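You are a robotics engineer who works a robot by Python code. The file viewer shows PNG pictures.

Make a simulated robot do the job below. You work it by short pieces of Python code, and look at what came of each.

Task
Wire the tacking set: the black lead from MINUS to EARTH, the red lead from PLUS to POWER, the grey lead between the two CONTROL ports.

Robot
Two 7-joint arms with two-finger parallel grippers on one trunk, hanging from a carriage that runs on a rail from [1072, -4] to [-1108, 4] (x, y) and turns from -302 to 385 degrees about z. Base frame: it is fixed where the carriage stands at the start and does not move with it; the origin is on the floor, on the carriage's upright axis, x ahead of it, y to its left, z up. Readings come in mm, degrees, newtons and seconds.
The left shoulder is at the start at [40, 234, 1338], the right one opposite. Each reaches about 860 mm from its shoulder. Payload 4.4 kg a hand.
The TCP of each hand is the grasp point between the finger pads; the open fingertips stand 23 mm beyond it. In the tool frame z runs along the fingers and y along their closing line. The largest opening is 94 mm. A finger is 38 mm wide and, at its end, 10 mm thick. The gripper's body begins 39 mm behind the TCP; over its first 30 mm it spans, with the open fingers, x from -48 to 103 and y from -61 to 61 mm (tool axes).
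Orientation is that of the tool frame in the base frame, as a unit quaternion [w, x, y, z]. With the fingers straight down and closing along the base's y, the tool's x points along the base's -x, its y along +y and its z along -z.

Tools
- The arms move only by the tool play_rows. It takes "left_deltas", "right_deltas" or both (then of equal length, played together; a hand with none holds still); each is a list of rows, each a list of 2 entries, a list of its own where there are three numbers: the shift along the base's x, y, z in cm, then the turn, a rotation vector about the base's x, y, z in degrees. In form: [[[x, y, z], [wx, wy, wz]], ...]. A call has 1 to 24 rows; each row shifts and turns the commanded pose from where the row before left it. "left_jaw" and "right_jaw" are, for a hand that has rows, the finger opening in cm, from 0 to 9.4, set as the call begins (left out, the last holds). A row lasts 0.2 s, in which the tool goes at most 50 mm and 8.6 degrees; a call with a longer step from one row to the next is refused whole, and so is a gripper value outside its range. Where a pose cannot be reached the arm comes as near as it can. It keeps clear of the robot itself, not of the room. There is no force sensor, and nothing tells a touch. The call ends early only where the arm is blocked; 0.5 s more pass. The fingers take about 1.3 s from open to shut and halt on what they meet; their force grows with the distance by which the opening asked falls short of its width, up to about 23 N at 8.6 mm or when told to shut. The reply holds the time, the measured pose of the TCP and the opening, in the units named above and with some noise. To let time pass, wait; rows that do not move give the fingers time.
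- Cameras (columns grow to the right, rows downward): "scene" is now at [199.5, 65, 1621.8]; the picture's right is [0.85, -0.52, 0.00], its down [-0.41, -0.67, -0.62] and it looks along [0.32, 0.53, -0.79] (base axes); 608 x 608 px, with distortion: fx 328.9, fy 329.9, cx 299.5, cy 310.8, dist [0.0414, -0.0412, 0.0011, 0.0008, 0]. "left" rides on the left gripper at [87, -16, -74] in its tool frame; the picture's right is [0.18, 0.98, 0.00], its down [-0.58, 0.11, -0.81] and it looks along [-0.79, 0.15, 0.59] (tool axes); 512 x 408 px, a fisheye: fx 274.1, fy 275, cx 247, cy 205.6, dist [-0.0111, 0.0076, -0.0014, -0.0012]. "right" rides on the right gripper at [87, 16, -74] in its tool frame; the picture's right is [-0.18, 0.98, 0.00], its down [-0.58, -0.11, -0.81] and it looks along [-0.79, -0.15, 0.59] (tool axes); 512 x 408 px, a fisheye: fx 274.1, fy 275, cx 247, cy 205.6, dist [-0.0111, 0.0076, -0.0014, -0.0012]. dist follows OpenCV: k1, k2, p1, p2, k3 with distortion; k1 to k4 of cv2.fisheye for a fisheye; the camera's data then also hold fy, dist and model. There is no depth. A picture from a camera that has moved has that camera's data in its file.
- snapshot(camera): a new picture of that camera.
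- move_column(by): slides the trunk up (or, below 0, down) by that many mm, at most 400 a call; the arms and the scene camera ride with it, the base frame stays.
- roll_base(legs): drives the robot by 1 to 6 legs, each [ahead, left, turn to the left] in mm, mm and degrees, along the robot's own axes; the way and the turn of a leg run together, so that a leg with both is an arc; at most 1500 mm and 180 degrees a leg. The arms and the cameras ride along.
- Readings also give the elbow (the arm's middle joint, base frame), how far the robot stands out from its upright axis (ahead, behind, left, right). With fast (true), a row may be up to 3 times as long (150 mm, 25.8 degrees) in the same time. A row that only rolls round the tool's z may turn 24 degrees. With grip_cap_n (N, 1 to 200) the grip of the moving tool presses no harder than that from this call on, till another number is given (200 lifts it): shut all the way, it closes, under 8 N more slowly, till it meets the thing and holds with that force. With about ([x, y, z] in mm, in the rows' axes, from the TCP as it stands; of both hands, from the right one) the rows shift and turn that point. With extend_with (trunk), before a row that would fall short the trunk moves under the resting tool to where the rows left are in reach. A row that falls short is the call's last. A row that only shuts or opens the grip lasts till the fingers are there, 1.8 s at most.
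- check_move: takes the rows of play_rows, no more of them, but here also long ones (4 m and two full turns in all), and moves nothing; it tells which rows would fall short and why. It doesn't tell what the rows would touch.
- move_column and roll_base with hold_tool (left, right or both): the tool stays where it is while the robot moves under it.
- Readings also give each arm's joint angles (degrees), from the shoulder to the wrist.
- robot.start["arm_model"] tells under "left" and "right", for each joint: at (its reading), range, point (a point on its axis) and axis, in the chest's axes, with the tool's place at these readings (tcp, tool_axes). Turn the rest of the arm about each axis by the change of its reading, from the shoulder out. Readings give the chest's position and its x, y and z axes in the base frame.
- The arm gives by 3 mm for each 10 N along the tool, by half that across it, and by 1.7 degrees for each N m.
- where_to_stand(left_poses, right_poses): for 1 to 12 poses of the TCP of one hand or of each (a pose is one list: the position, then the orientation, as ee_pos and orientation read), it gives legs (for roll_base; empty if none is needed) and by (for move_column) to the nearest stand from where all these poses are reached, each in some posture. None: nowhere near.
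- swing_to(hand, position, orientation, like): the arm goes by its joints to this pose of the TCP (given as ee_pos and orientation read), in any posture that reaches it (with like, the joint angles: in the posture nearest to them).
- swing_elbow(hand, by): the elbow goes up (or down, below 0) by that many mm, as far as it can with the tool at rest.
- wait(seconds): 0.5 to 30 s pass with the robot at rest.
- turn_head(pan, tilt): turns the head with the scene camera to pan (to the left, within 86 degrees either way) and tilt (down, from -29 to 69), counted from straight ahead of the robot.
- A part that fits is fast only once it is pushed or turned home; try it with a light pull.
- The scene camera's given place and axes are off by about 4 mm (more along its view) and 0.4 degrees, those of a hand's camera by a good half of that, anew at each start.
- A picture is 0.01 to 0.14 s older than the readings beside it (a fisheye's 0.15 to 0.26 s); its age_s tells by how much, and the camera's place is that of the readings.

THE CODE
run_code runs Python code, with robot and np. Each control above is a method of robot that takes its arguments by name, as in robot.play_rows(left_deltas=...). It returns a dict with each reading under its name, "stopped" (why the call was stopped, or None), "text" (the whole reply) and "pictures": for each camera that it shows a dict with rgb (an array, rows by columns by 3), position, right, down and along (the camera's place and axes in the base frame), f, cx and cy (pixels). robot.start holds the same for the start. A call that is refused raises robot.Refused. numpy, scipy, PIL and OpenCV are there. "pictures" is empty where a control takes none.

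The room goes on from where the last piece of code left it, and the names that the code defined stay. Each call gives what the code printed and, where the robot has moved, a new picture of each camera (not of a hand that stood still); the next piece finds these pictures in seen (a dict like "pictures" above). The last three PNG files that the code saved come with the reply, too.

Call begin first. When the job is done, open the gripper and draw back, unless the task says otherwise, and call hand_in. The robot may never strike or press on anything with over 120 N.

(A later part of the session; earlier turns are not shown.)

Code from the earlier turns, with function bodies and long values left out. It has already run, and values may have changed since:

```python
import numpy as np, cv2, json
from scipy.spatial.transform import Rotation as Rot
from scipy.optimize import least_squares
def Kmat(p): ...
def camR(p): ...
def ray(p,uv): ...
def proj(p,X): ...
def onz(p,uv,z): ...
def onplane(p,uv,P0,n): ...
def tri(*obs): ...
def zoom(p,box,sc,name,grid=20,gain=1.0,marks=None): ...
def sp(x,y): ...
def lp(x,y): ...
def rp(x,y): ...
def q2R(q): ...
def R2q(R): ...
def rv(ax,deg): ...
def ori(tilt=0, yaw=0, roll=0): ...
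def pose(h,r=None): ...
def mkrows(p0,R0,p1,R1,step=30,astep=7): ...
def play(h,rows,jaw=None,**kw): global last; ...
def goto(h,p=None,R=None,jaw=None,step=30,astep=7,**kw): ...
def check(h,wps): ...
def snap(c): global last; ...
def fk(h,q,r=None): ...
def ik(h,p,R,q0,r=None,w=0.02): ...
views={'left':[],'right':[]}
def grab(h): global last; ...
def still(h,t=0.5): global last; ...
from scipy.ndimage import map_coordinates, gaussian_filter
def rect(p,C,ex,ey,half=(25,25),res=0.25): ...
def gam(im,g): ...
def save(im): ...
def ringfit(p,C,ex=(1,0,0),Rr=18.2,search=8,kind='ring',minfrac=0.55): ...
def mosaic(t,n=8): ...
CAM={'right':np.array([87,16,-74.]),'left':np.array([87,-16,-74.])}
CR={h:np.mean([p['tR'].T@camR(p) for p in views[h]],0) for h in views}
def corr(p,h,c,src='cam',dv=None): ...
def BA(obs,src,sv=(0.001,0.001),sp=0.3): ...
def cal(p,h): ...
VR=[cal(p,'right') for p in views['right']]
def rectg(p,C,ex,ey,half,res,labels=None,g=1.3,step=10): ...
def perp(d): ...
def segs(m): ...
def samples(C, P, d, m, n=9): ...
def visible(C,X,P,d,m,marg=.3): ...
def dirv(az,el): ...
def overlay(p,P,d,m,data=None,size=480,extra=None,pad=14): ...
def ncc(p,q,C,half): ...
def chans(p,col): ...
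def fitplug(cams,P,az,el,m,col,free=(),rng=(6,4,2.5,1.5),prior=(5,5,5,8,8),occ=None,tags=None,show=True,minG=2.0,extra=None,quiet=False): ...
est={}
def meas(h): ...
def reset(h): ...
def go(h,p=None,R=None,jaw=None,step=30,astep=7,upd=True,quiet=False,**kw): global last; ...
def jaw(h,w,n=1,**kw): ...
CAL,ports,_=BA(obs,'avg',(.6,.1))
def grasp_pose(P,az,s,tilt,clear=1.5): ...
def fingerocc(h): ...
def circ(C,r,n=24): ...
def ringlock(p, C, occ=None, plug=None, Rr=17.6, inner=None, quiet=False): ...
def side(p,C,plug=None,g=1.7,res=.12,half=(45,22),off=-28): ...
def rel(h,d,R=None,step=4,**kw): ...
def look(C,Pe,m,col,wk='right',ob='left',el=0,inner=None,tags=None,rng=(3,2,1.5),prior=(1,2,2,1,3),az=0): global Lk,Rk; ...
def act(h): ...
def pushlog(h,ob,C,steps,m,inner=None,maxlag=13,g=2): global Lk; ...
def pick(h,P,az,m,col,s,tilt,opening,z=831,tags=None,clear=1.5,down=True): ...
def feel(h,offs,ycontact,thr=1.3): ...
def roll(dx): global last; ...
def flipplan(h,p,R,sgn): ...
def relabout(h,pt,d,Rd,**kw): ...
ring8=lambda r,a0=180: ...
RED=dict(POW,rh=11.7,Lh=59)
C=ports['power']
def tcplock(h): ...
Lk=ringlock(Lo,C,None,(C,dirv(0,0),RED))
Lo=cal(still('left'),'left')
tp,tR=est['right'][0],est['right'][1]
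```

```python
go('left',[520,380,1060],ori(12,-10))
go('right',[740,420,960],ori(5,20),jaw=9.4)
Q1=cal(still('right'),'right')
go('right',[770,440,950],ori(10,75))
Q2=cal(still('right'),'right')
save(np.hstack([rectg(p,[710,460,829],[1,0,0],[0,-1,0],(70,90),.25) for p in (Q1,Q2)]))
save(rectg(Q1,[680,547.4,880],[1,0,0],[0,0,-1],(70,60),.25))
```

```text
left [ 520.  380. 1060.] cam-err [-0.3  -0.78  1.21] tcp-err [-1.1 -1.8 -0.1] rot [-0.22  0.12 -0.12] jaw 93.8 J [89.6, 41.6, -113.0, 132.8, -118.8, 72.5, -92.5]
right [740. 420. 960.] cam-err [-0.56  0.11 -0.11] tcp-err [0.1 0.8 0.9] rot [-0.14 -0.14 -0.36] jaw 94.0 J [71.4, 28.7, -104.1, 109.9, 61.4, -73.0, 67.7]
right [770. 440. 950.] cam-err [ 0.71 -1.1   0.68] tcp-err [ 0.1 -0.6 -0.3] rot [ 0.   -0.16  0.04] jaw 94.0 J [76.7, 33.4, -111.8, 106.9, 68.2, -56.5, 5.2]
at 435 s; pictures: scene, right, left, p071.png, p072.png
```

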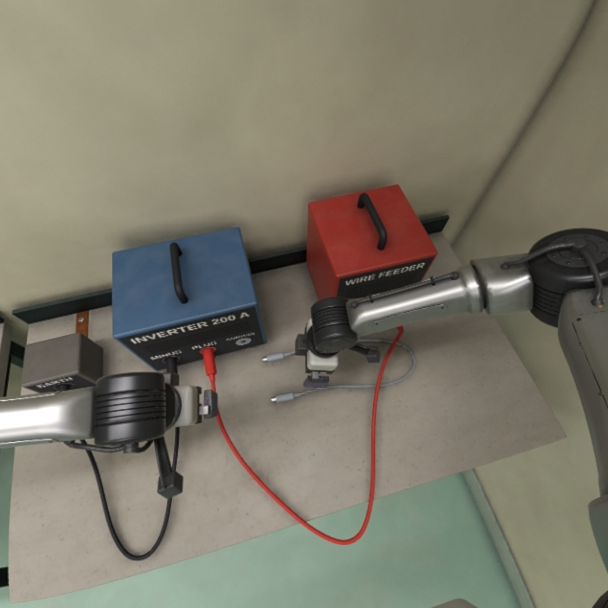

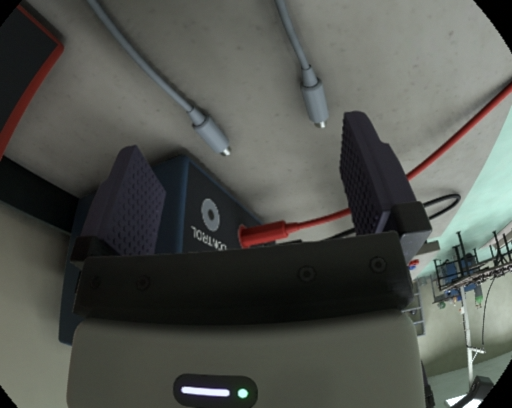

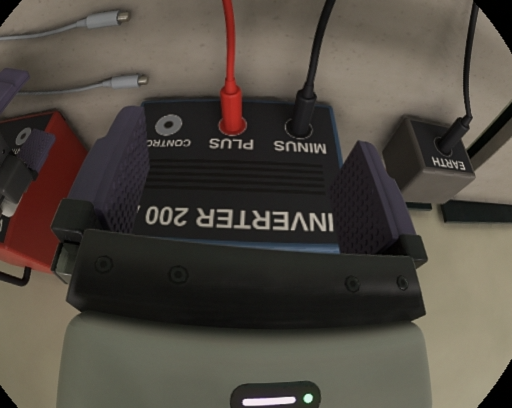

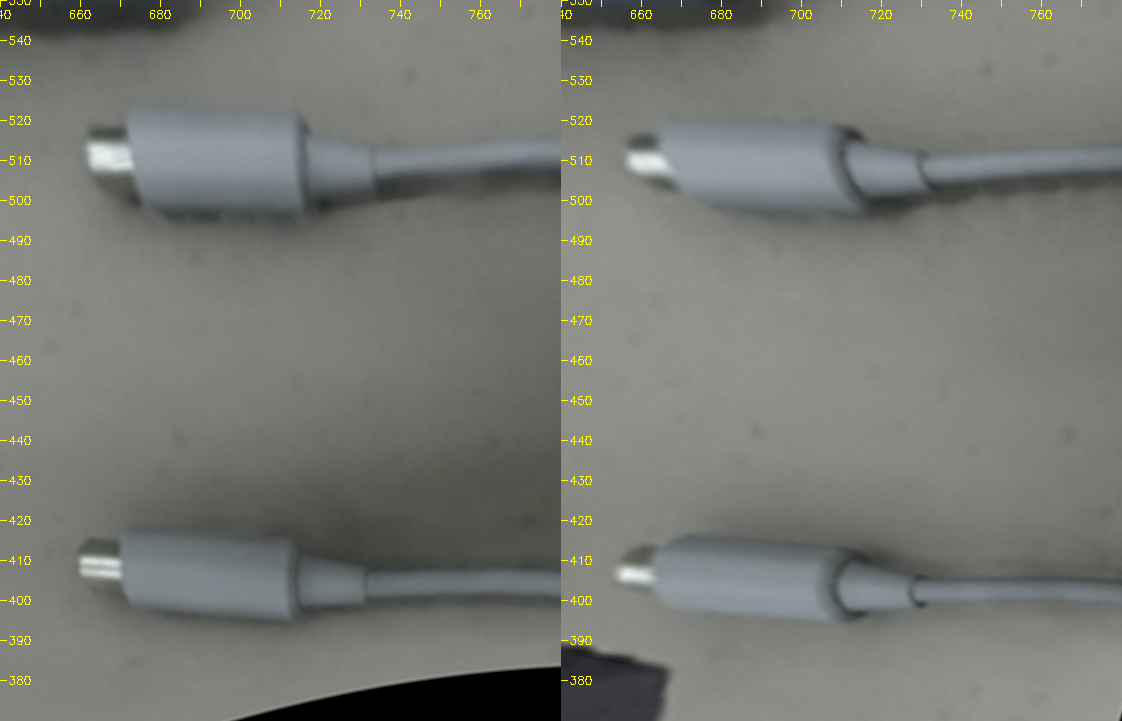

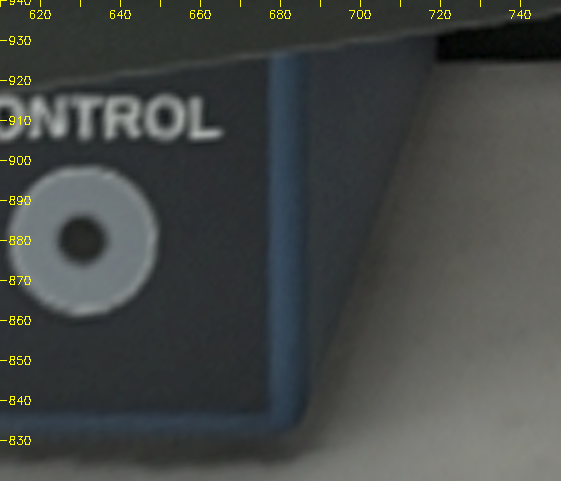

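```python
GREY=dict(Lp=12,rp=5.8,Lh=41,rh=9.2,Lb=17,rb0=3.7,rb1=6)
gA=fitplug([Q1,Q2],[673.5,509.5,829],89,0,GREY,'grey',prior=(3,3,.5,4,.5),rng=(3,2,1.5),tags=(1,2,4,5),show=False)
gB=fitplug([Q1,Q2],[671.5,408,829],86,0,GREY,'grey',prior=(3,3,.5,4,.5),rng=(3,2,1.5),tags=(1,2,4,5),show=False)
gp,gR=grasp_pose(gA[0],gA[1],35.5,18,1.0); print(gp)
check('right',[([760,470,930],gR),(gp+[25,0,70],gR),(gp+[0,0,32],gR),(gp,gR)])
go('right',[760,470,930],gR,jaw=3.0)
go('right',gp+[25,0,70],gR,step=15)
A1=cal(still('right'),'right'); o1=fingerocc('right')
go('right',gp+[8,0,30],gR,step=10)
A2=cal(still('right'),'right'); o2=fingerocc('right'); Lo=cal(grab('left'),'left')
gA=fitplug([Q1,A1,A2],gA[0],gA[1],0,GREY,'grey',prior=(3,3,.5,4,.5),rng=(3,2,1.5),tags=(1,2,4,5),occ=lambda p,X:(o1 if p is A1 else o2)(p,X)|(p is Q1))
```

```text
P [676.22 507.74 831.16] az 87.4 el -1.0 tip [664.23 508.29 830.95] {} sd [0.26 0.25 0.29 0.42 0.44] n [41, 42] cost/n 1.01
P [674.47 406.82 831.1 ] az 85.2 el -1.2 tip [662.52 407.82 830.84] {} sd [0.18 0.11 0.23 0.2  0.39] n [41, 43] cost/n 0.88
[711.68 506.12 848.75]
every row is in reach
right [760. 470. 930.] cam-err [ 0.33 -1.28 -1.89] tcp-err [ 0.1  0.4 -1.9] rot [0.01 0.17 0.21] jaw 30.6 J [73.8, 32.5, -110.2, 97.7, 77.3, -46.8, -19.5]
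right [736.68 506.12 918.75] cam-err [ 0.76 -1.63 -1.69] tcp-err [-0.18  0.08 -0.65] rot [0.01 0.24 0.29] jaw 30.6 J [72.3, 26.8, -108.1, 87.6, 82.3, -47.4, -25.7]
right [719.68 506.12 878.75] cam-err [ 0.94 -0.08  0.04] tcp-err [ 0.52  0.58 -0.15] rot [-0.2  -0.3   0.11] jaw 30.6 J [69.2, 22.3, -109.8, 81.2, 82.0, -44.6, -26.6]
P [675.23 509.2  830.52] az 88.2 el 0.2 tip [663.24 509.57 830.57] {} sd [0.21 0.09 0.16 0.16 0.32] n [41, 43, 41] cost/n 1.04
at 441 s; pictures: scene, right, p073.png
```

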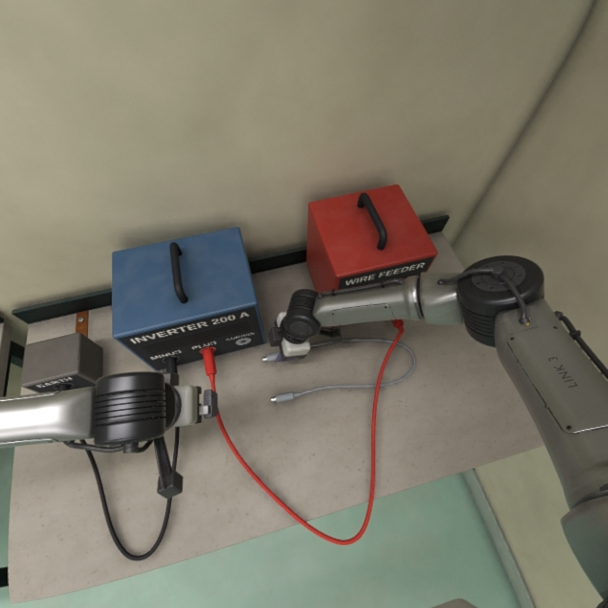

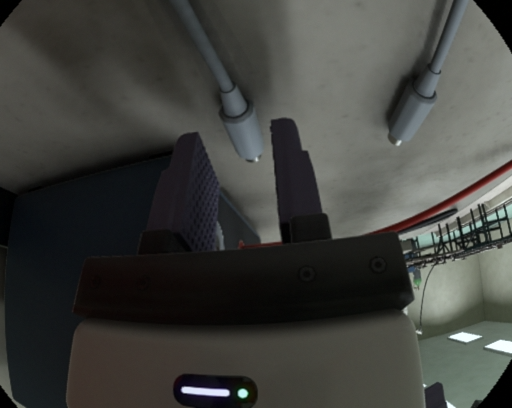

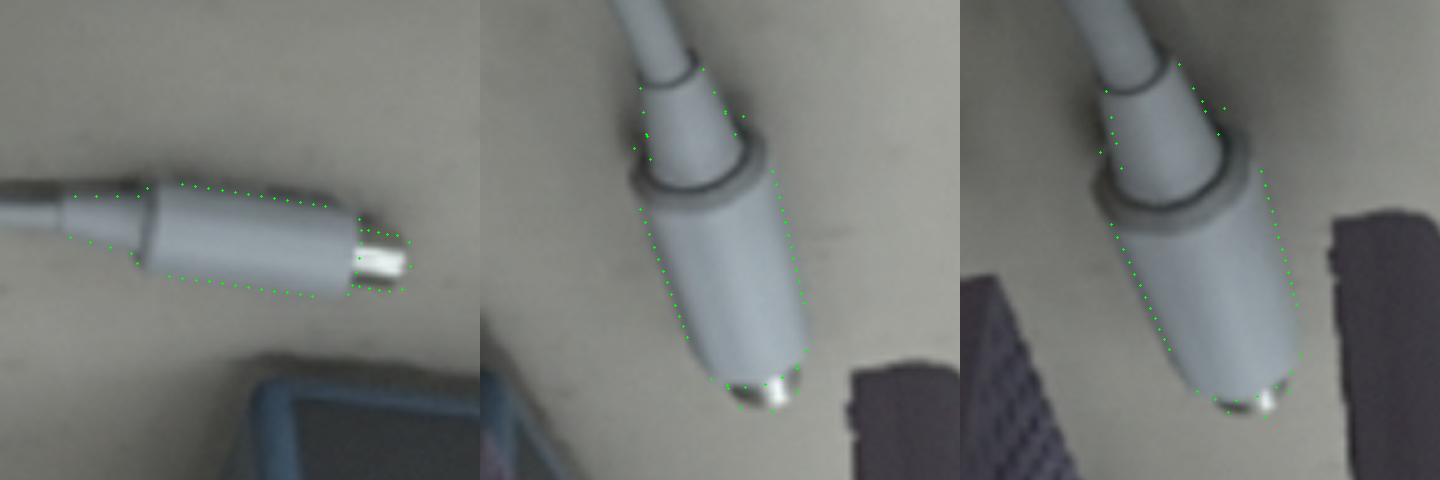

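```python
gp,gR=grasp_pose([674.4,509.1,829],88.3,35.5,18,1.0)
go('right',gp+[0,0,14],gR,step=8)
go('right',gp,gR,step=5)
G0=still('right')
jaw('right',0,grip_cap_n=200)
G1=still('right')
go('right',gp+[10,-15,35],gR,step=8)
G2=still('right')
save(np.hstack([zoom(p,(160,60,340,240),3,None,gain=1.3) for p in (G0,G1,G2)]))
```

```text
right [709.88 508.05 862.75] cam-err [ 2.06 -0.89  0.06] tcp-err [0.42 0.35 0.05] rot [-0.15 -0.3  -0.29] jaw 30.6 J [67.4, 20.0, -109.5, 77.6, 82.3, -44.1, -28.4]
right [709.88 508.05 848.75] cam-err [ 0.94 -0.69 -0.73] tcp-err [-0.98  0.95  0.55] rot [ 0.05  0.1  -0.27] jaw 30.6 J [65.7, 19.4, -109.2, 75.3, 82.5, -42.9, -30.2]
right jaw 17.6
right [719.88 493.05 883.75] cam-err [-0.52 -1.1   0.16] tcp-err [0.12 0.95 0.15] rot [ 0.03  0.16 -0.22] jaw 17.5 J [70.2, 23.6, -110.7, 85.3, 80.1, -44.1, -23.7]
at 446 s; pictures: scene, right, p074.png
```

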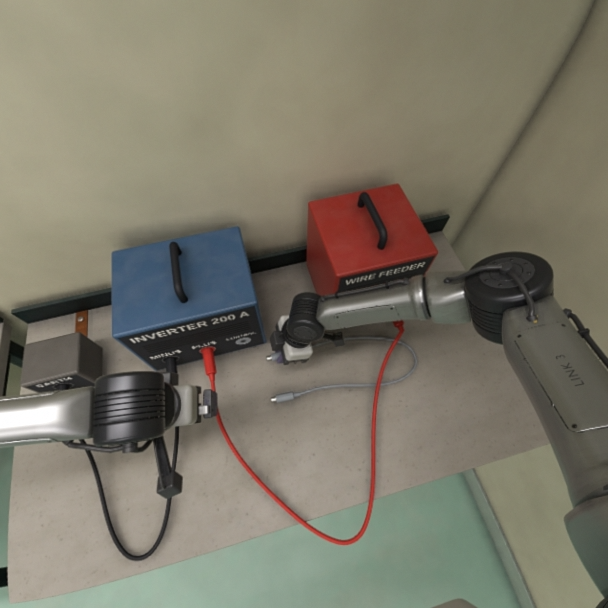

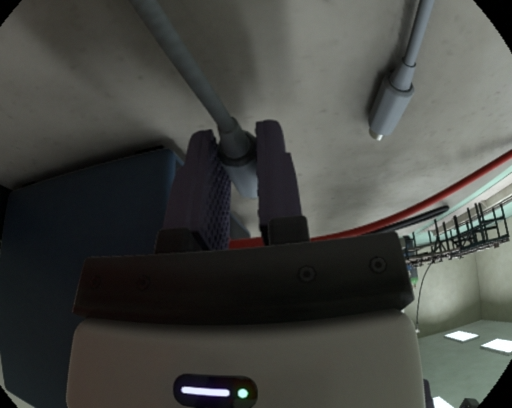

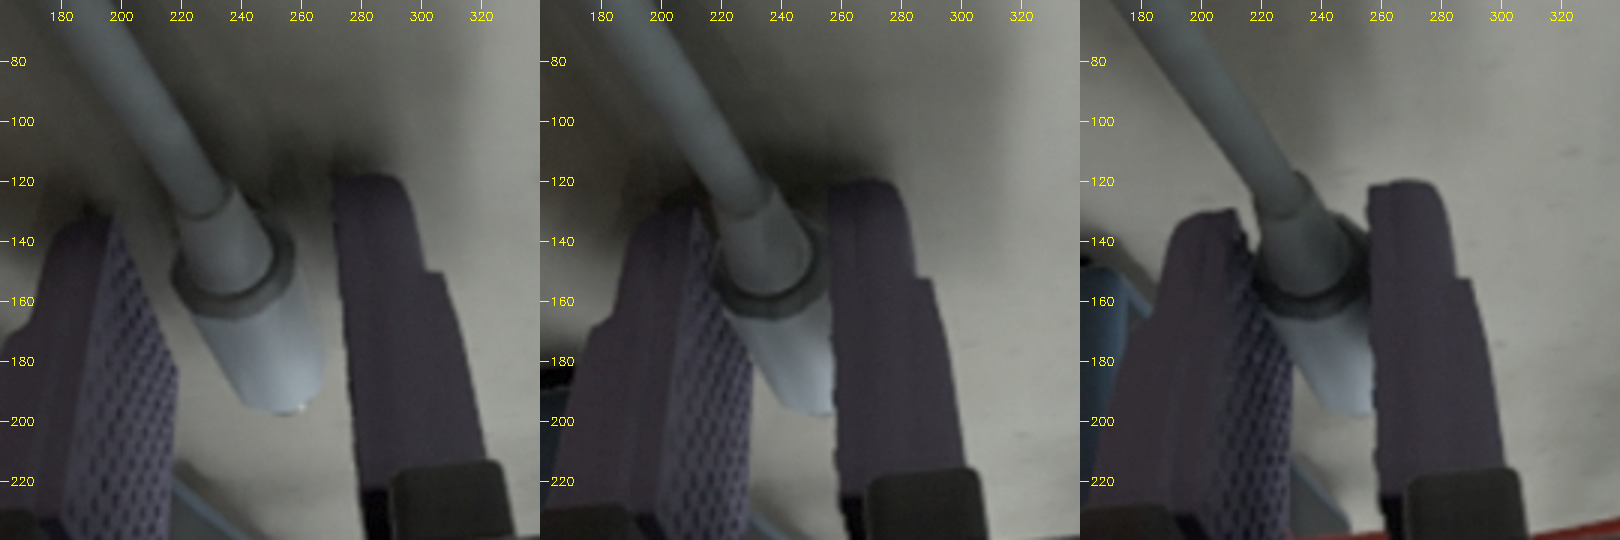

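```python
go('left',[430,380,1080],ori(12,-10))
go('right',[730,440,960],ori(18,75),step=12,astep=4)
go('right',[680,400,1110],ori(18,60),step=12,astep=4)
```

```text
left [ 430.  380. 1080.] cam-err [ 0.44 -0.47  0.74] tcp-err [0.3 0.4 0.3] rot [-0.21 -0.04 -0.23] jaw 93.8 J [93.8, 58.7, -114.6, 136.1, -116.0, 70.0, -107.3]
right [730. 440. 960.] cam-err [ 0.73 -0.98  0.78] tcp-err [ 0.3 -1.1  0.5] rot [-0.11 -0.14  0.28] jaw 17.6 J [76.0, 31.7, -109.7, 107.8, 66.4, -51.0, 7.9]
right [ 680.  400. 1110.] cam-err [ 0.09 -0.53 -0.95] tcp-err [0.3 2.5 0.5] rot [ 0.07 -0.16  0.23] jaw 17.6 J [86.4, 27.9, -99.1, 123.5, 70.0, -68.7, 38.6]
at 453 s; pictures: scene, right, left
```

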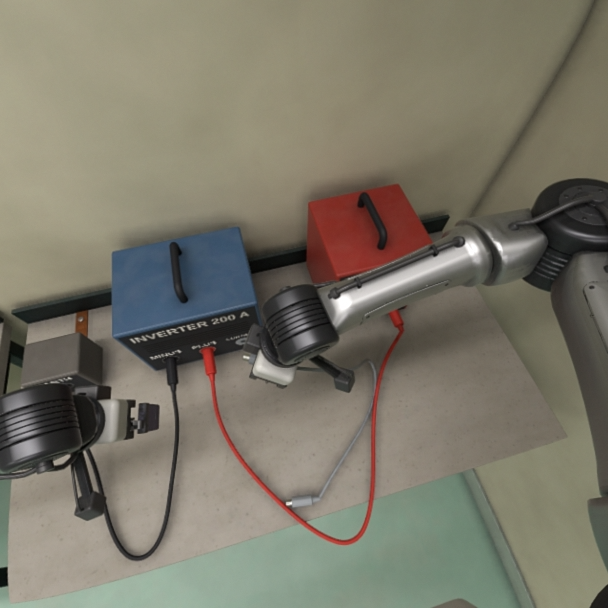

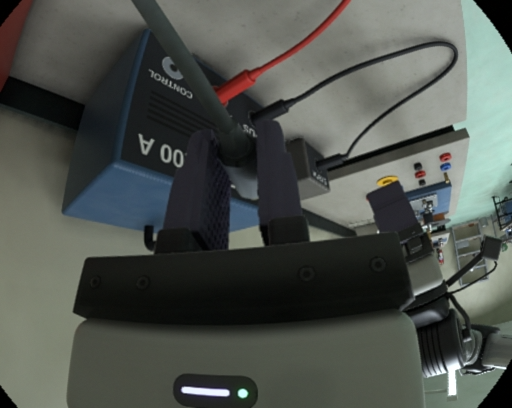

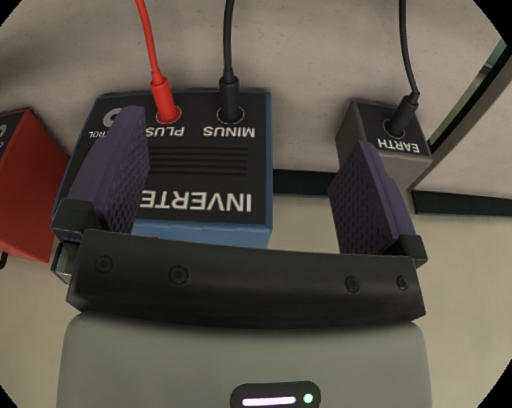

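```python
Sc=grab('scene')
check('left',[([520,280,1040],ori(12,30)),([660,220,960],ori(12,80))])
go('right',[720,440,1130],ori(18,55),step=12,astep=4)
go('left',[520,280,1040],ori(12,30))
go('left',[680,200,950],ori(5,60))
Q1=cal(still('left'),'left')
save(np.hstack([rectg(p,[720,220,829],[1,0,0],[0,-1,0],(80,80),.25) for p in (Q1,Sc)]))
```

```text
left hand would fall short: row 1 (row 1: joint 4 at its end (1 is at the shoulder); short by 38.0 mm and 11.0 degrees; another posture of the arm reaches the last pose; with extend_with the robot looks for a place from which the rows are in reach)
right [ 720.  440. 1130.] cam-err [0.48 0.94 0.4 ] tcp-err [ 0.1  0.8 -0.3] rot [-0.02  0.08 -0.06] jaw 17.5 J [88.8, 33.9, -97.8, 120.4, 74.7, -68.0, 34.2]
!! ['left hand out of reach, approached as far as the arm can: row 5 (row 5: joint 4 at its end (1 is at the shoulder); short by 12.0 mm and 3.0 degrees)'] None
left [680. 200. 950.] cam-err [-0.15  1.13  1.76] tcp-err [ 0.2  0.4 -0.6] rot [-0.26  0.09  0.18] jaw 93.8 J [54.6, 9.3, -107.0, 125.3, -130.7, 98.6, 0.6]
at 458 s; pictures: scene, right, left, p075.png
```

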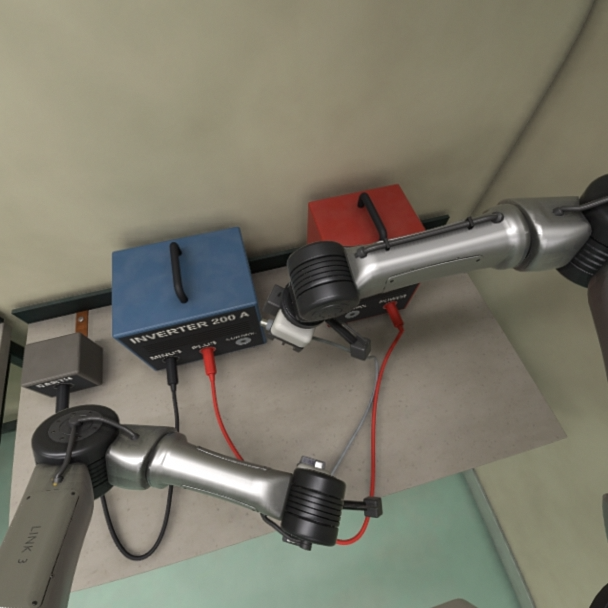

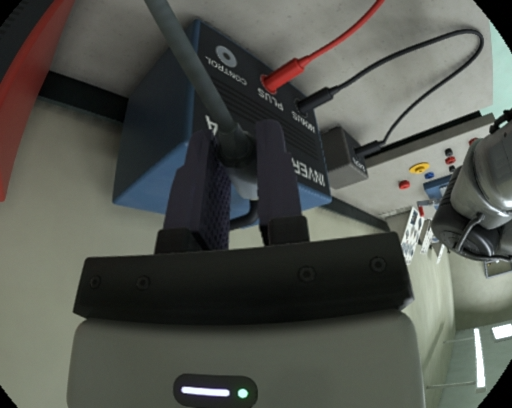

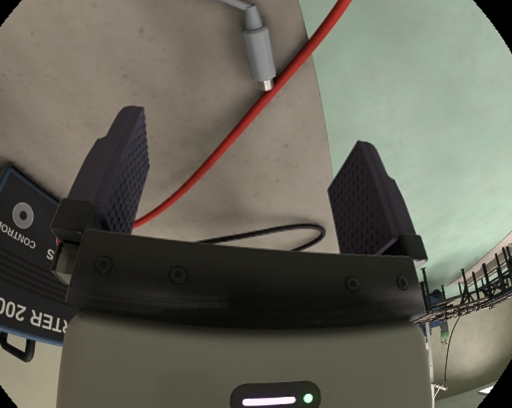

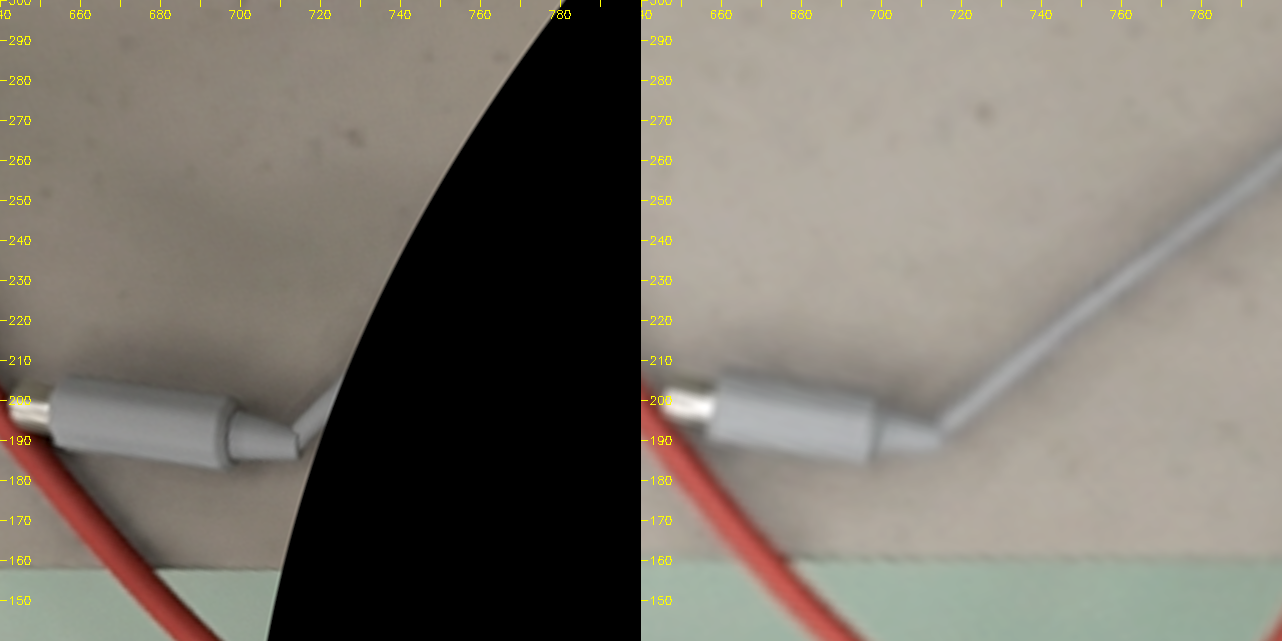

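```python
gp,gR=grasp_pose([656,197,829],82.5,35.5,18,1.0); print(gp)
check('left',[(gp+[0,0,70],gR),(gp,gR),([690,330,940],ori(18,50)),([680,420,930],ori(18,0))])
b=pick('left',[656,197,829],82.5,GREY,'grey',35.5,18,2.8,z=829,tags=(1,2,4,5),clear=1.0)
```

```text
[691.2  192.37 848.75]
every row is in reach
left [691.2  192.37 918.75] cam-err [-0.88  0.32 -0.88] tcp-err [-0.7   0.53 -0.85] rot [-0.02 -0.02 -0.2 ] jaw 28.0 J [58.1, -0.5, -115.1, 114.4, -121.0, 99.9, 27.2]
left [691.2  192.37 880.75] cam-err [-1.36  0.54  1.48] tcp-err [-0.5  -1.77 -0.25] rot [-0.05 -0.04 -0.12] jaw 28.0 J [55.6, -0.6, -118.1, 109.4, -124.4, 96.2, 25.1]
P [656.11 197.55 829.63] az 82.7 el -0.2 tip [644.21 199.07 829.59] {} sd [0.39 0.1  0.26 0.19 0.29] n [40, 38] cost/n 1.72
at 462 s; pictures: scene, left, p076.png
```

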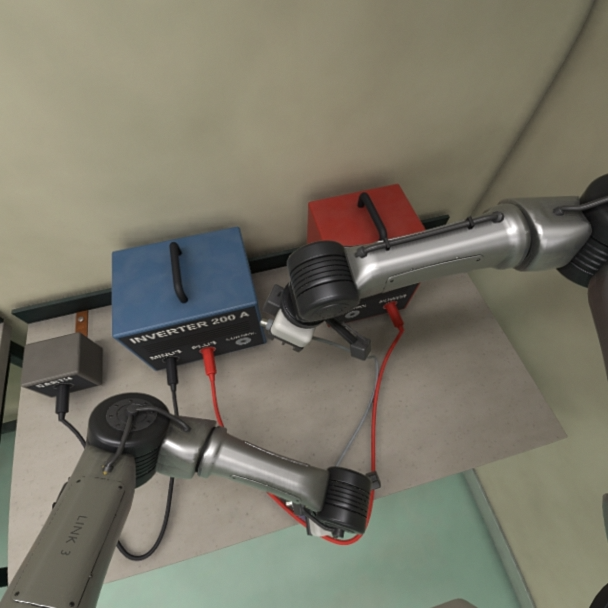

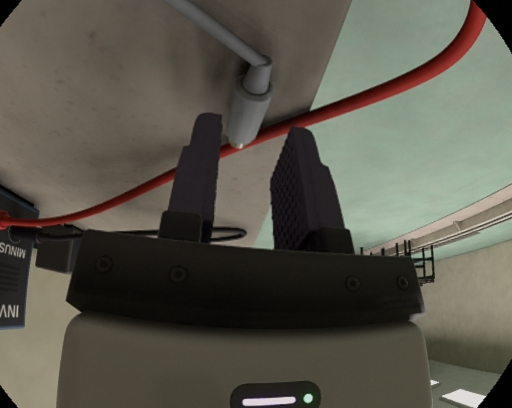

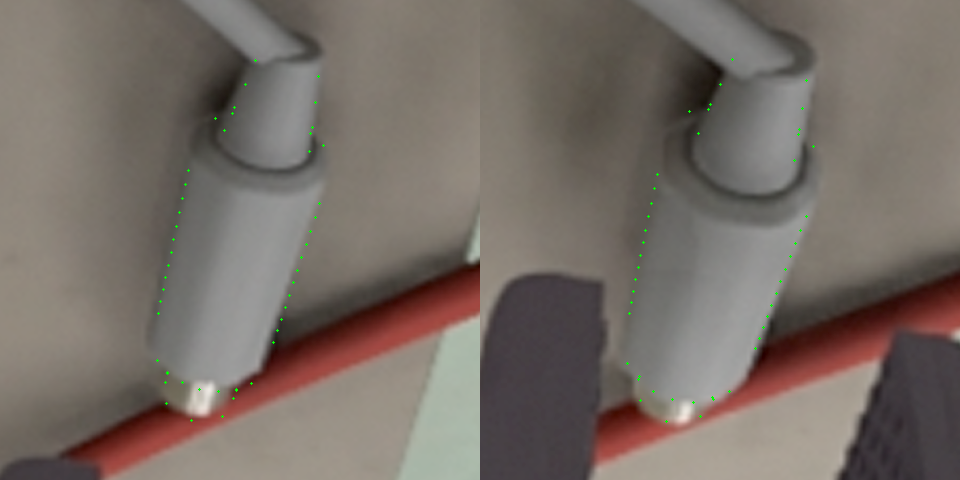

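```python
gp,gR=grasp_pose([656.2,197.3,829],82.6,35.5,18,1.0)
go('left',gp+[0,0,14],gR,step=8)
go('left',gp,gR,step=5)
H0=still('left')
jaw('left',0,grip_cap_n=200)
H1=still('left')
go('left',gp+[0,5,40],gR,step=8)
H2=still('left')
save(np.hstack([zoom(p,(160,60,340,240),3,None,gain=1.3) for p in (H0,H1,H2)]))
```

```text
left [691.4  192.73 862.75] cam-err [-0.37  0.36  1.19] tcp-err [ 0.3  -0.83 -0.95] rot [ 0.1  -0.04 -0.26] jaw 28.0 J [54.3, -0.9, -119.4, 106.5, -125.8, 94.4, 24.0]
left [691.4  192.73 848.75] cam-err [ 0.   -1.29 -0.02] tcp-err [ 0.4  -0.53 -0.35] rot [-0.06  0.01  0.14] jaw 28.0 J [53.3, -1.0, -120.2, 104.3, -126.8, 92.9, 23.5]
left jaw 17.7
left [691.4  197.73 888.75] cam-err [-1.66  1.4  -0.19] tcp-err [-0.3  -0.73 -0.65] rot [-0.03 -0.03  0.21] jaw 17.7 J [56.5, -0.3, -117.2, 109.9, -123.4, 96.6, 25.1]
at 468 s; pictures: scene, left, p077.png
```

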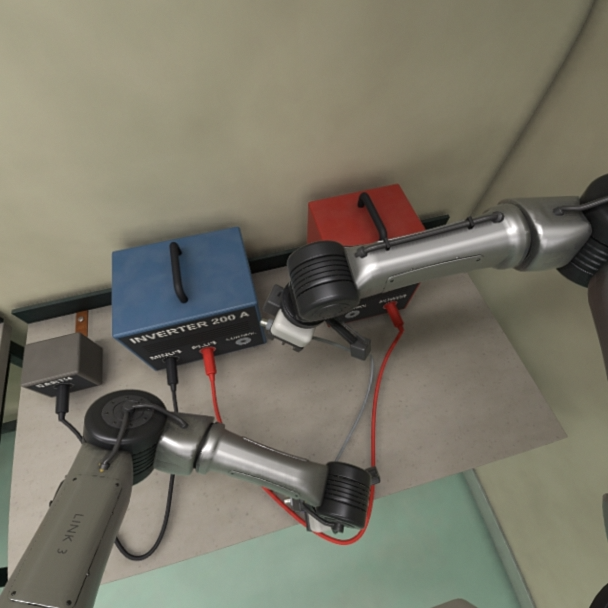

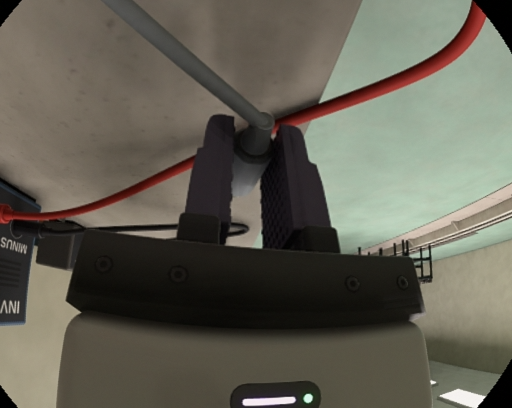

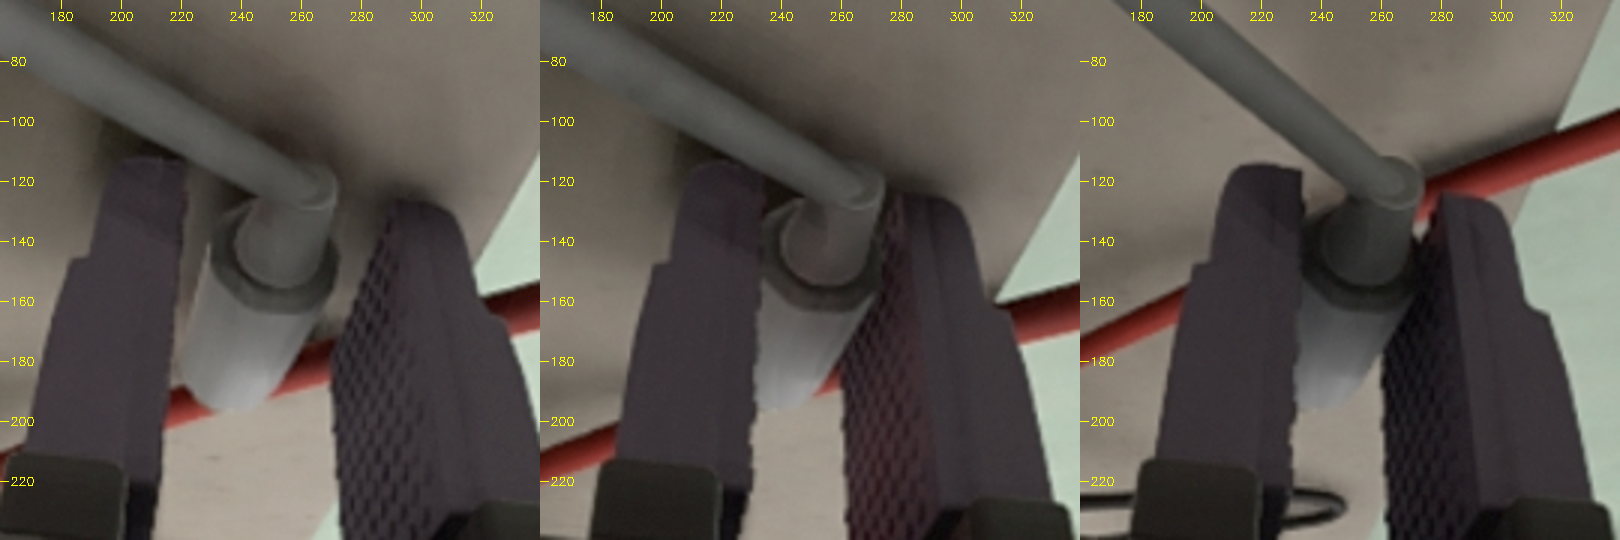

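```python
last=robot.move_column(by=80); last=robot.wait(seconds=.5); reset('left'); reset('right')
def reach(h,wps):
    p0,R0=est[h][0],est[h][1]; rows=[]
    for p,R in wps:
        p=np.array(p,float); rows+=mkrows(p0,R0,p,R,1e4,170); p0,R0=p,R
    t=robot.check_move(**{h+'_deltas':rows})['text']; ok='every row is in reach' in t
    if not ok: print(t)
    return ok
def safego(h,p,R,**kw):
    return reach(h,[(p,R)]) and go(h,p,R,**kw)
ok=safego('left',[600,270,1060],ori(18,55),step=12,astep=4)
ok=ok and safego('right',[900,420,1170],ori(18,10),step=12,astep=4)
ok=ok and safego('left',[570,340,1130],ori(18,20),step=12,astep=4)
print(last['right_elbow'])
```

```text
left [ 600.  270. 1060.] cam-err [0.99 0.76 1.44] tcp-err [ 0.3 -1.9 -0.2] rot [ 0.18 -0.07 -0.15] jaw 17.6 J [76.1, 13.4, -119.3, 129.8, -122.5, 93.4, -0.6]
right [ 900.  420. 1170.] cam-err [-0.49 -2.23  0.33] tcp-err [-0.7  0.5  0.1] rot [ 0.12  0.02 -0.06] jaw 17.6 J [83.7, 59.5, -100.3, 131.7, 60.1, -73.0, 67.3]
left [ 570.  340. 1130.] cam-err [ 0.89  0.12 -2.38] tcp-err [ 1.3  0.3 -1.1] rot [-0.09 -0.15 -0.14] jaw 17.6 J [93.4, 23.1, -121.4, 135.2, -122.8, 80.1, -40.7]
[1203.3, 248.8, 1388.2]
at 479 s; pictures: scene, right, left
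```

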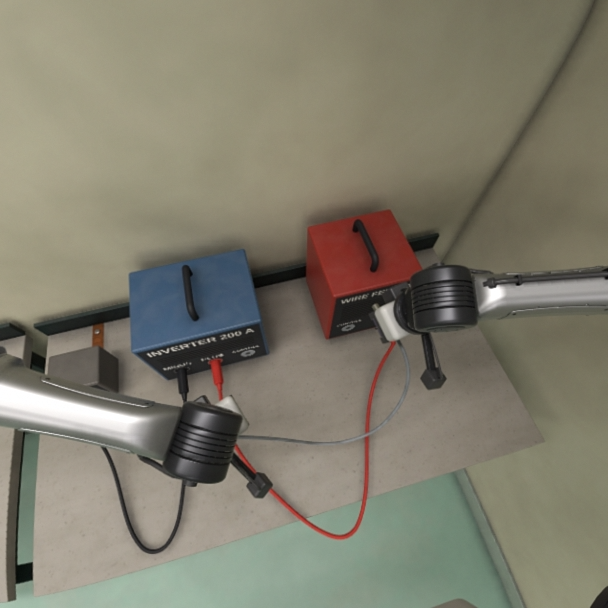

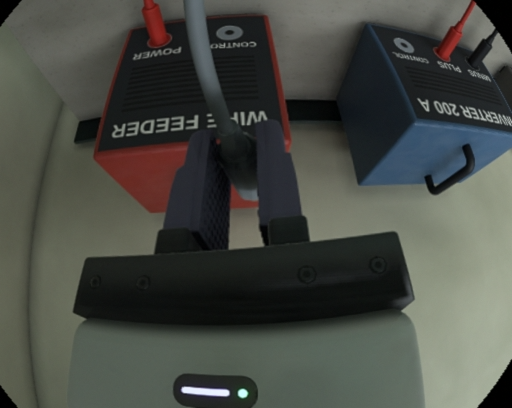

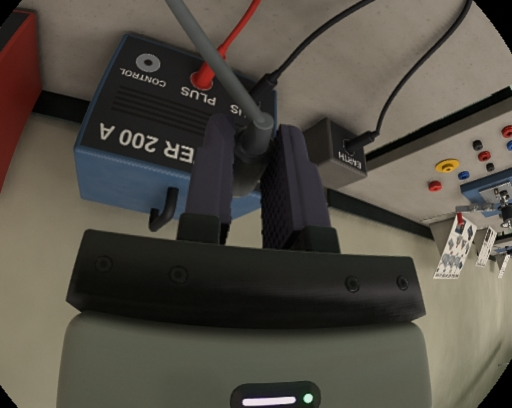

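```python
def go2(pl,Rl,pr,Rr,step=12,astep=4):
    global last
    T={'left':(np.array(pl,float),Rl),'right':(np.array(pr,float),Rr)}
    if not all(reach(h,[T[h]]) for h in T): return False
    n=max(len(mkrows(est[h][0],est[h][1],*T[h],step,astep)) for h in T); n=min(n,24)
    rows={h:[[((T[h][0]-est[h][0])/n/10).tolist(),(Rot.from_matrix(T[h][1]@est[h][1].T).as_rotvec(degrees=True)/n).tolist()]]*n for h in T}
    last=robot.play_rows(left_deltas=rows['left'],right_deltas=rows['right'])
    print(last['stopped'],[l for l in last['text'].split('\n') if 'reach' in l])
    for h in T: reset(h); print(h,est[h][0],last[h+'_grip_width'],last[h+'_elbow'])
    return not last['stopped']
ok=go2([620,340,1070],ori(18,0),[905,345,1070],ori(18,0))
S_=grab('scene')
ok=ok and go2([630,400,970],ori(18,0),[905,400,970],ori(18,0))
save(S_['rgb'])
```

```text
None []
left [ 619.82  339.59 1069.42] 17.6 [359.3, 410.2, 1383.4]
right [ 904.63  346.13 1069.54] 17.5 [1206.7, 232.4, 1330.7]
None []
left [630.2  399.46 969.97] 17.6 [377.0, 399.9, 1326.1]
right [905.5  399.19 969.1 ] 17.5 [1174.5, 257.0, 1288.5]
at 485 s; pictures: scene, right, left, p078.png
```

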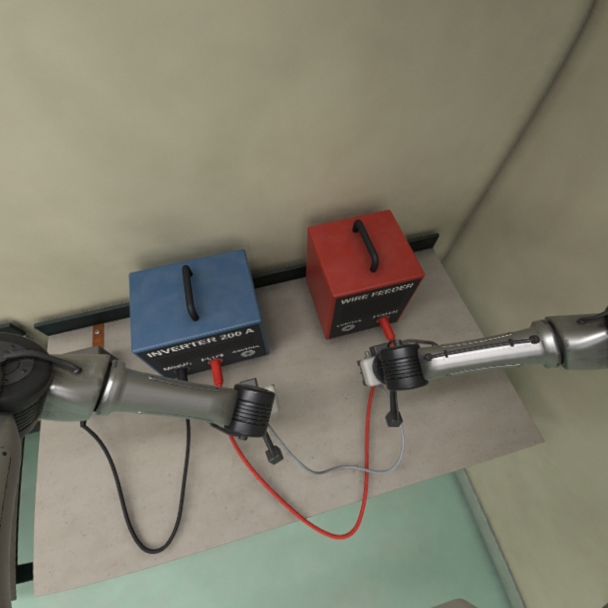

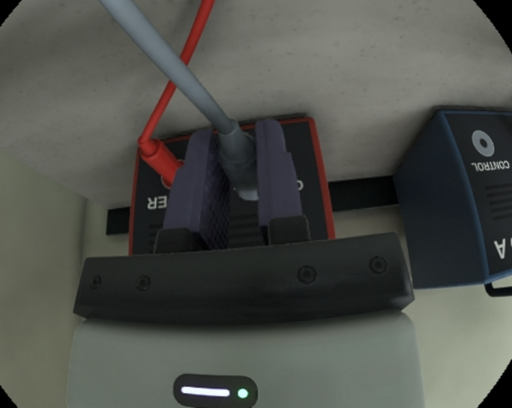

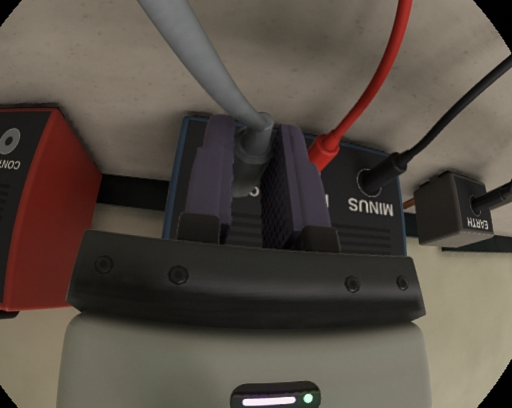

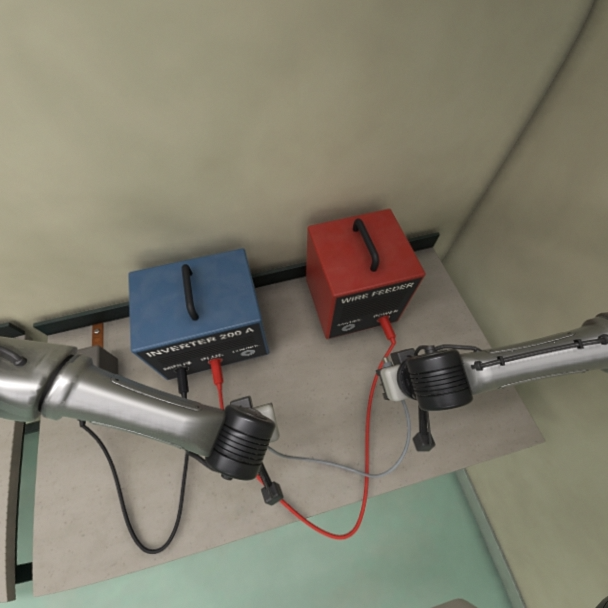

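```python
last=robot.move_column(by=-80,hold_tool='both'); print(last['stopped']); last=robot.wait(seconds=.5); reset('left'); reset('right')
C=ports['ctl2']
ok=go2([660,440,930],ori(18,-10),[C[0]-1,478,899.2],ori(18,0))
def simcam(h,p,R):
    q=dict(views[h][0]); q['position']=np.array(p)+R@CAM[h]; q['right'],q['down'],q['along']=(R@CR[h]).T; return q
for p,R in [([740,470,905],ori(24,-25)),([760,470,905],ori(24,-30)),([740,470,915],ori(26,-30)),([770,465,915],ori(26,-20)),([740,478,915],ori(26,-35))]:
    q=simcam('left',p,R); print(p,q['position'],proj(q,[C+[0,-35,0],C+[0,0,18],C+[-18,0,0],C+[18,0,0]]).ravel())
```

```text
None
None []
left [658.89 438.2  930.89] 17.6 [394.1, 411.1, 1286.7]
right [905.02 477.5  899.35] 17.5 [1149.9, 288.7, 1221.3]
[740, 470, 905] [708.19 363.93 937.22] [ 77.75 178.14 100.48 207.6  116.82 188.85  91.93 189.65]
[760, 470, 905] [719.07 367.1  937.22] [105.28 181.3  129.13 211.11 145.98 191.62 119.61 193.01]
[740, 470, 915] [698.54 366.19 943.37] [ 94.59 167.38 117.61 195.69 133.1  177.01 109.42 178.9 ]
[770, 465, 915] [747.2  355.57 943.37] [ 94.37 157.81 115.07 190.33 134.44 170.59 104.19 171.24]
[740, 478, 915] [689.65 378.2  943.37] [101.88 169.12 126.33 197.04 141.05 178.01 118.7  180.6 ]
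at 490 s; pictures: scene, right, left
```

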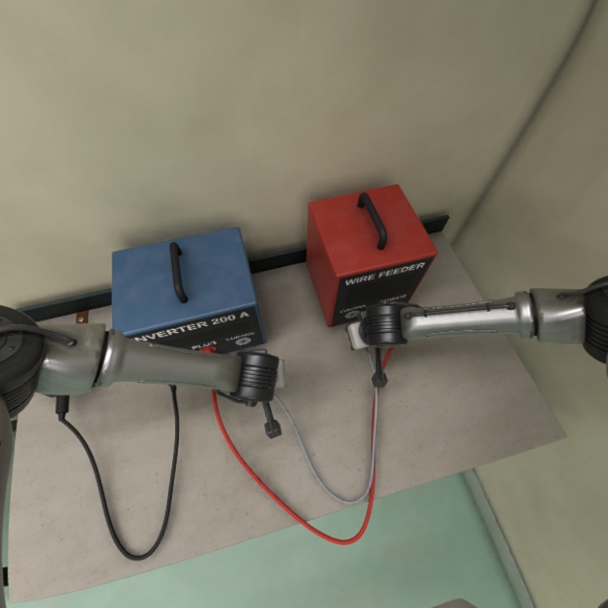

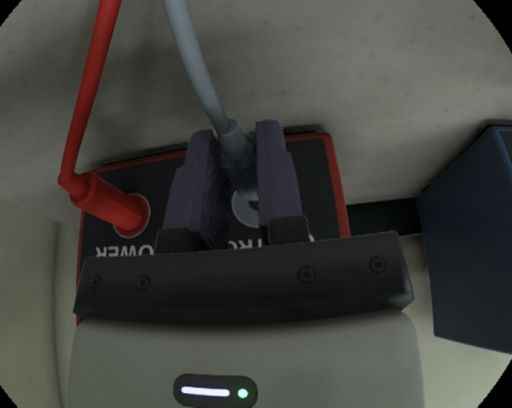

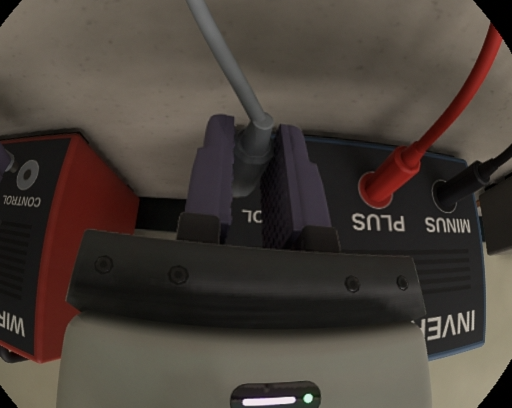

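```python
p,R=[765,505,905],ori(24,-36)
q=simcam('left',p,R); print(q['position'],proj(q,[C+[0,-35,0],C+[0,0,18],C+[-18,0,0],C+[18,0,0]]).ravel())
ok=safego('left',[755,450,915],ori(22,-30),step=12,astep=4) and safego('left',p,R,step=10)
Lo=cal(still('left'),'left'); Ro=cal(grab('right'),'right'); reset('right')
Pe=est['right'][0]+[1,35.5,-19]; fo=fingerocc('right'); plug=(Pe,dirv(0,0),GREY)
Lk=ringlock(Lo,C,fo,plug,inner='disc'); Rk=ringlock(Ro,C,fo,plug,inner='disc')
ex=np.vstack([circ(C,17.6),circ(C,6.2,12)])
save(np.hstack([overlay(p_,Pe,dirv(0,0),GREY,extra=ex,size=640) for p_ in (Lk,Rk)]))
print('locked tcp - port',tcplock('right')-C)
```

```text
[713.54 406.95 937.22] [ 92.02 173.15 120.99 205.92 137.62 183.75 112.86 187.15]
left [755. 450. 915.] cam-err [ 2.12  1.62 -1.19] tcp-err [ 0.3  0.4 -1.5] rot [ 0.2  -0.11  0.05] jaw 17.6 J [82.3, -2.3, -128.6, 90.0, -128.3, 47.5, -92.6]
left [765. 505. 905.] cam-err [-0.48 -0.42 -0.18] tcp-err [-1.7  0.5 -0.5] rot [ 0.05  0.06 -0.11] jaw 17.6 J [80.4, -2.8, -127.5, 78.5, -122.2, 39.8, -109.7]
ring at [ 0.37  0.   -0.27] r 18.02 n 72 rms 0.17 shift [-0.09  0.2   0.18]
ring not seen 9
locked tcp - port [ -0.9  -68.52  18.73]
at 494 s; pictures: scene, left, p079.png
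```

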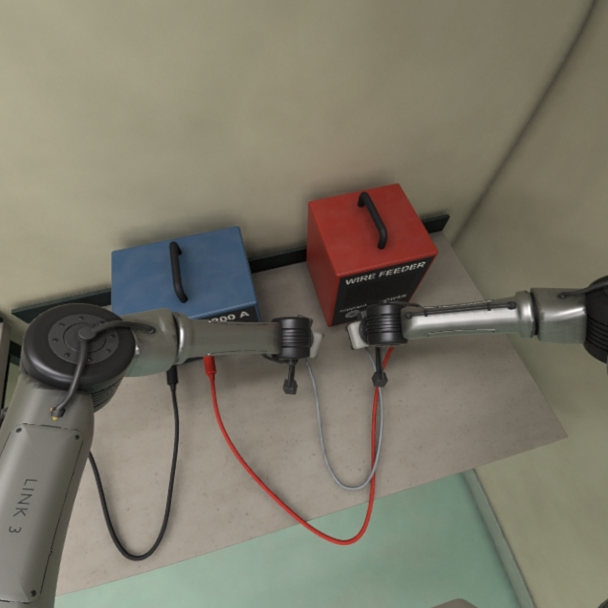

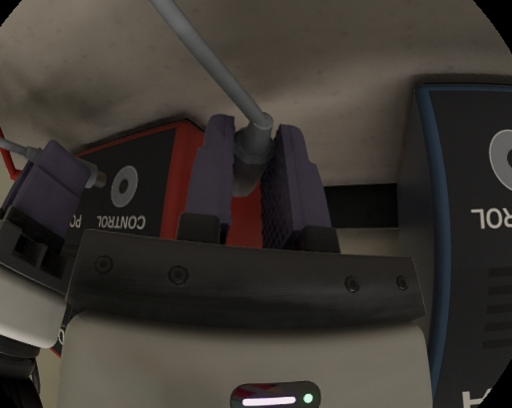

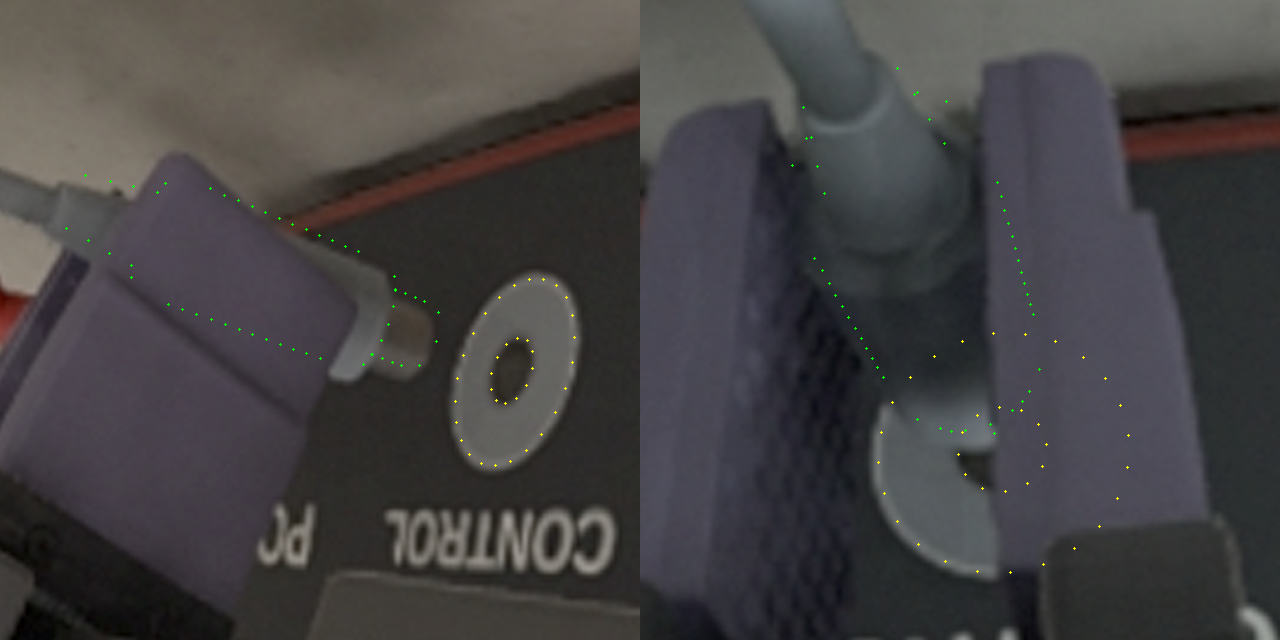

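```python
def side(p,C,plug=None,g=1.7,res=.12,half=(45,22),off=-28,zs=(-9,-5.8,0,5.8,9),dx=0):
    C=np.array(C,float); c=C+[dx,off,0]
    im=gam(rect(p,c,[0,1,0],[0,0,-1],half,res),g).copy()
    def px(y,z): return (int(round((y-c[1]+half[0])/res)),int(round((c[2]-z+half[1])/res)))
    for y in np.arange(-80,1,5):
        for z in zs: cv2.circle(im,px(C[1]+y,C[2]+z),1,(0,255,255) if y%10 else (255,255,0),-1)
    return im
def disclock(p,C,angs,Rr=17.9):
    g=gaussian_filter(255*(p['rgb'].astype(float).min(2)/255)**.7,.5)
    t=np.radians(angs); U=np.c_[np.cos(t),0*t,np.sin(t)]; c=np.array(C,float)
    for w in (3,1.5,1.5):
        rs=Rr+np.arange(-w-.5,w+.51,.05); uv=proj(p,(c+rs[:,None,None]*U).reshape(-1,3))
        V=map_coordinates(g,[uv[:,1],uv[:,0]],order=1).reshape(len(rs),-1); Sg=V[:-20]-V[20:]; k=Sg.argmax(0); Q=c+rs[10:-10][k][:,None]*U
        o=least_squares(lambda a:np.linalg.norm(Q-[a[0],C[1],a[1]],axis=1)-Rr,[c[0],c[2]],loss='cauchy',f_scale=.2); c=np.array([o.x[0],C[1],o.x[1]])
    d=c-p['position']; d/=np.linalg.norm(d); sh=np.array(C)-c; sh-=d*(sh@d); q=dict(p); q['position']=p['position']+sh
    print('disc at',c-C,'res %.2f'%np.median(np.abs(o.fun))); return q
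# radius of the disc edge from a full view
for Rr in (17.9,18.2,18.4): disclock(VR[4],ports['ctl'],np.arange(0,360,5),Rr)
Rk=disclock(Ro,C,np.arange(-10,80,3),18.2); print('locked tcp - port',tcplock('right')-C)
f=fitplug([Lk,Rk],Pe+[0,-.5,2],0,0,GREY,'bright',prior=(.7,1.5,1.5,.5,2),rng=(2,1.5),occ=fo,tags=[(0,1,3,4),(1,4)],extra=ex,minG=1.5)
print(f[0]-C)
save(side(Lk,C,res=.08,half=(48,22),off=-30,g=1.6))
```

```text
disc at [ 0.38  0.   -0.53] res 0.55
disc at [ 0.03  0.   -0.27] res 0.33
disc at [ 0.    0.   -0.18] res 0.17
disc at [ 0.48  0.   -0.03] res 0.05
locked tcp - port [ -1.37 -68.46  18.74]
P [905.46 512.64 882.43] az -0.1 el -0.7 tip [905.48 524.64 882.29] {} sd [0.65 0.42 0.26 0.48 1.11] n [18, 1] cost/n 0.60
[  0.06 -33.96   2.03]
at 494 s; pictures: p080.png, p081.png
```

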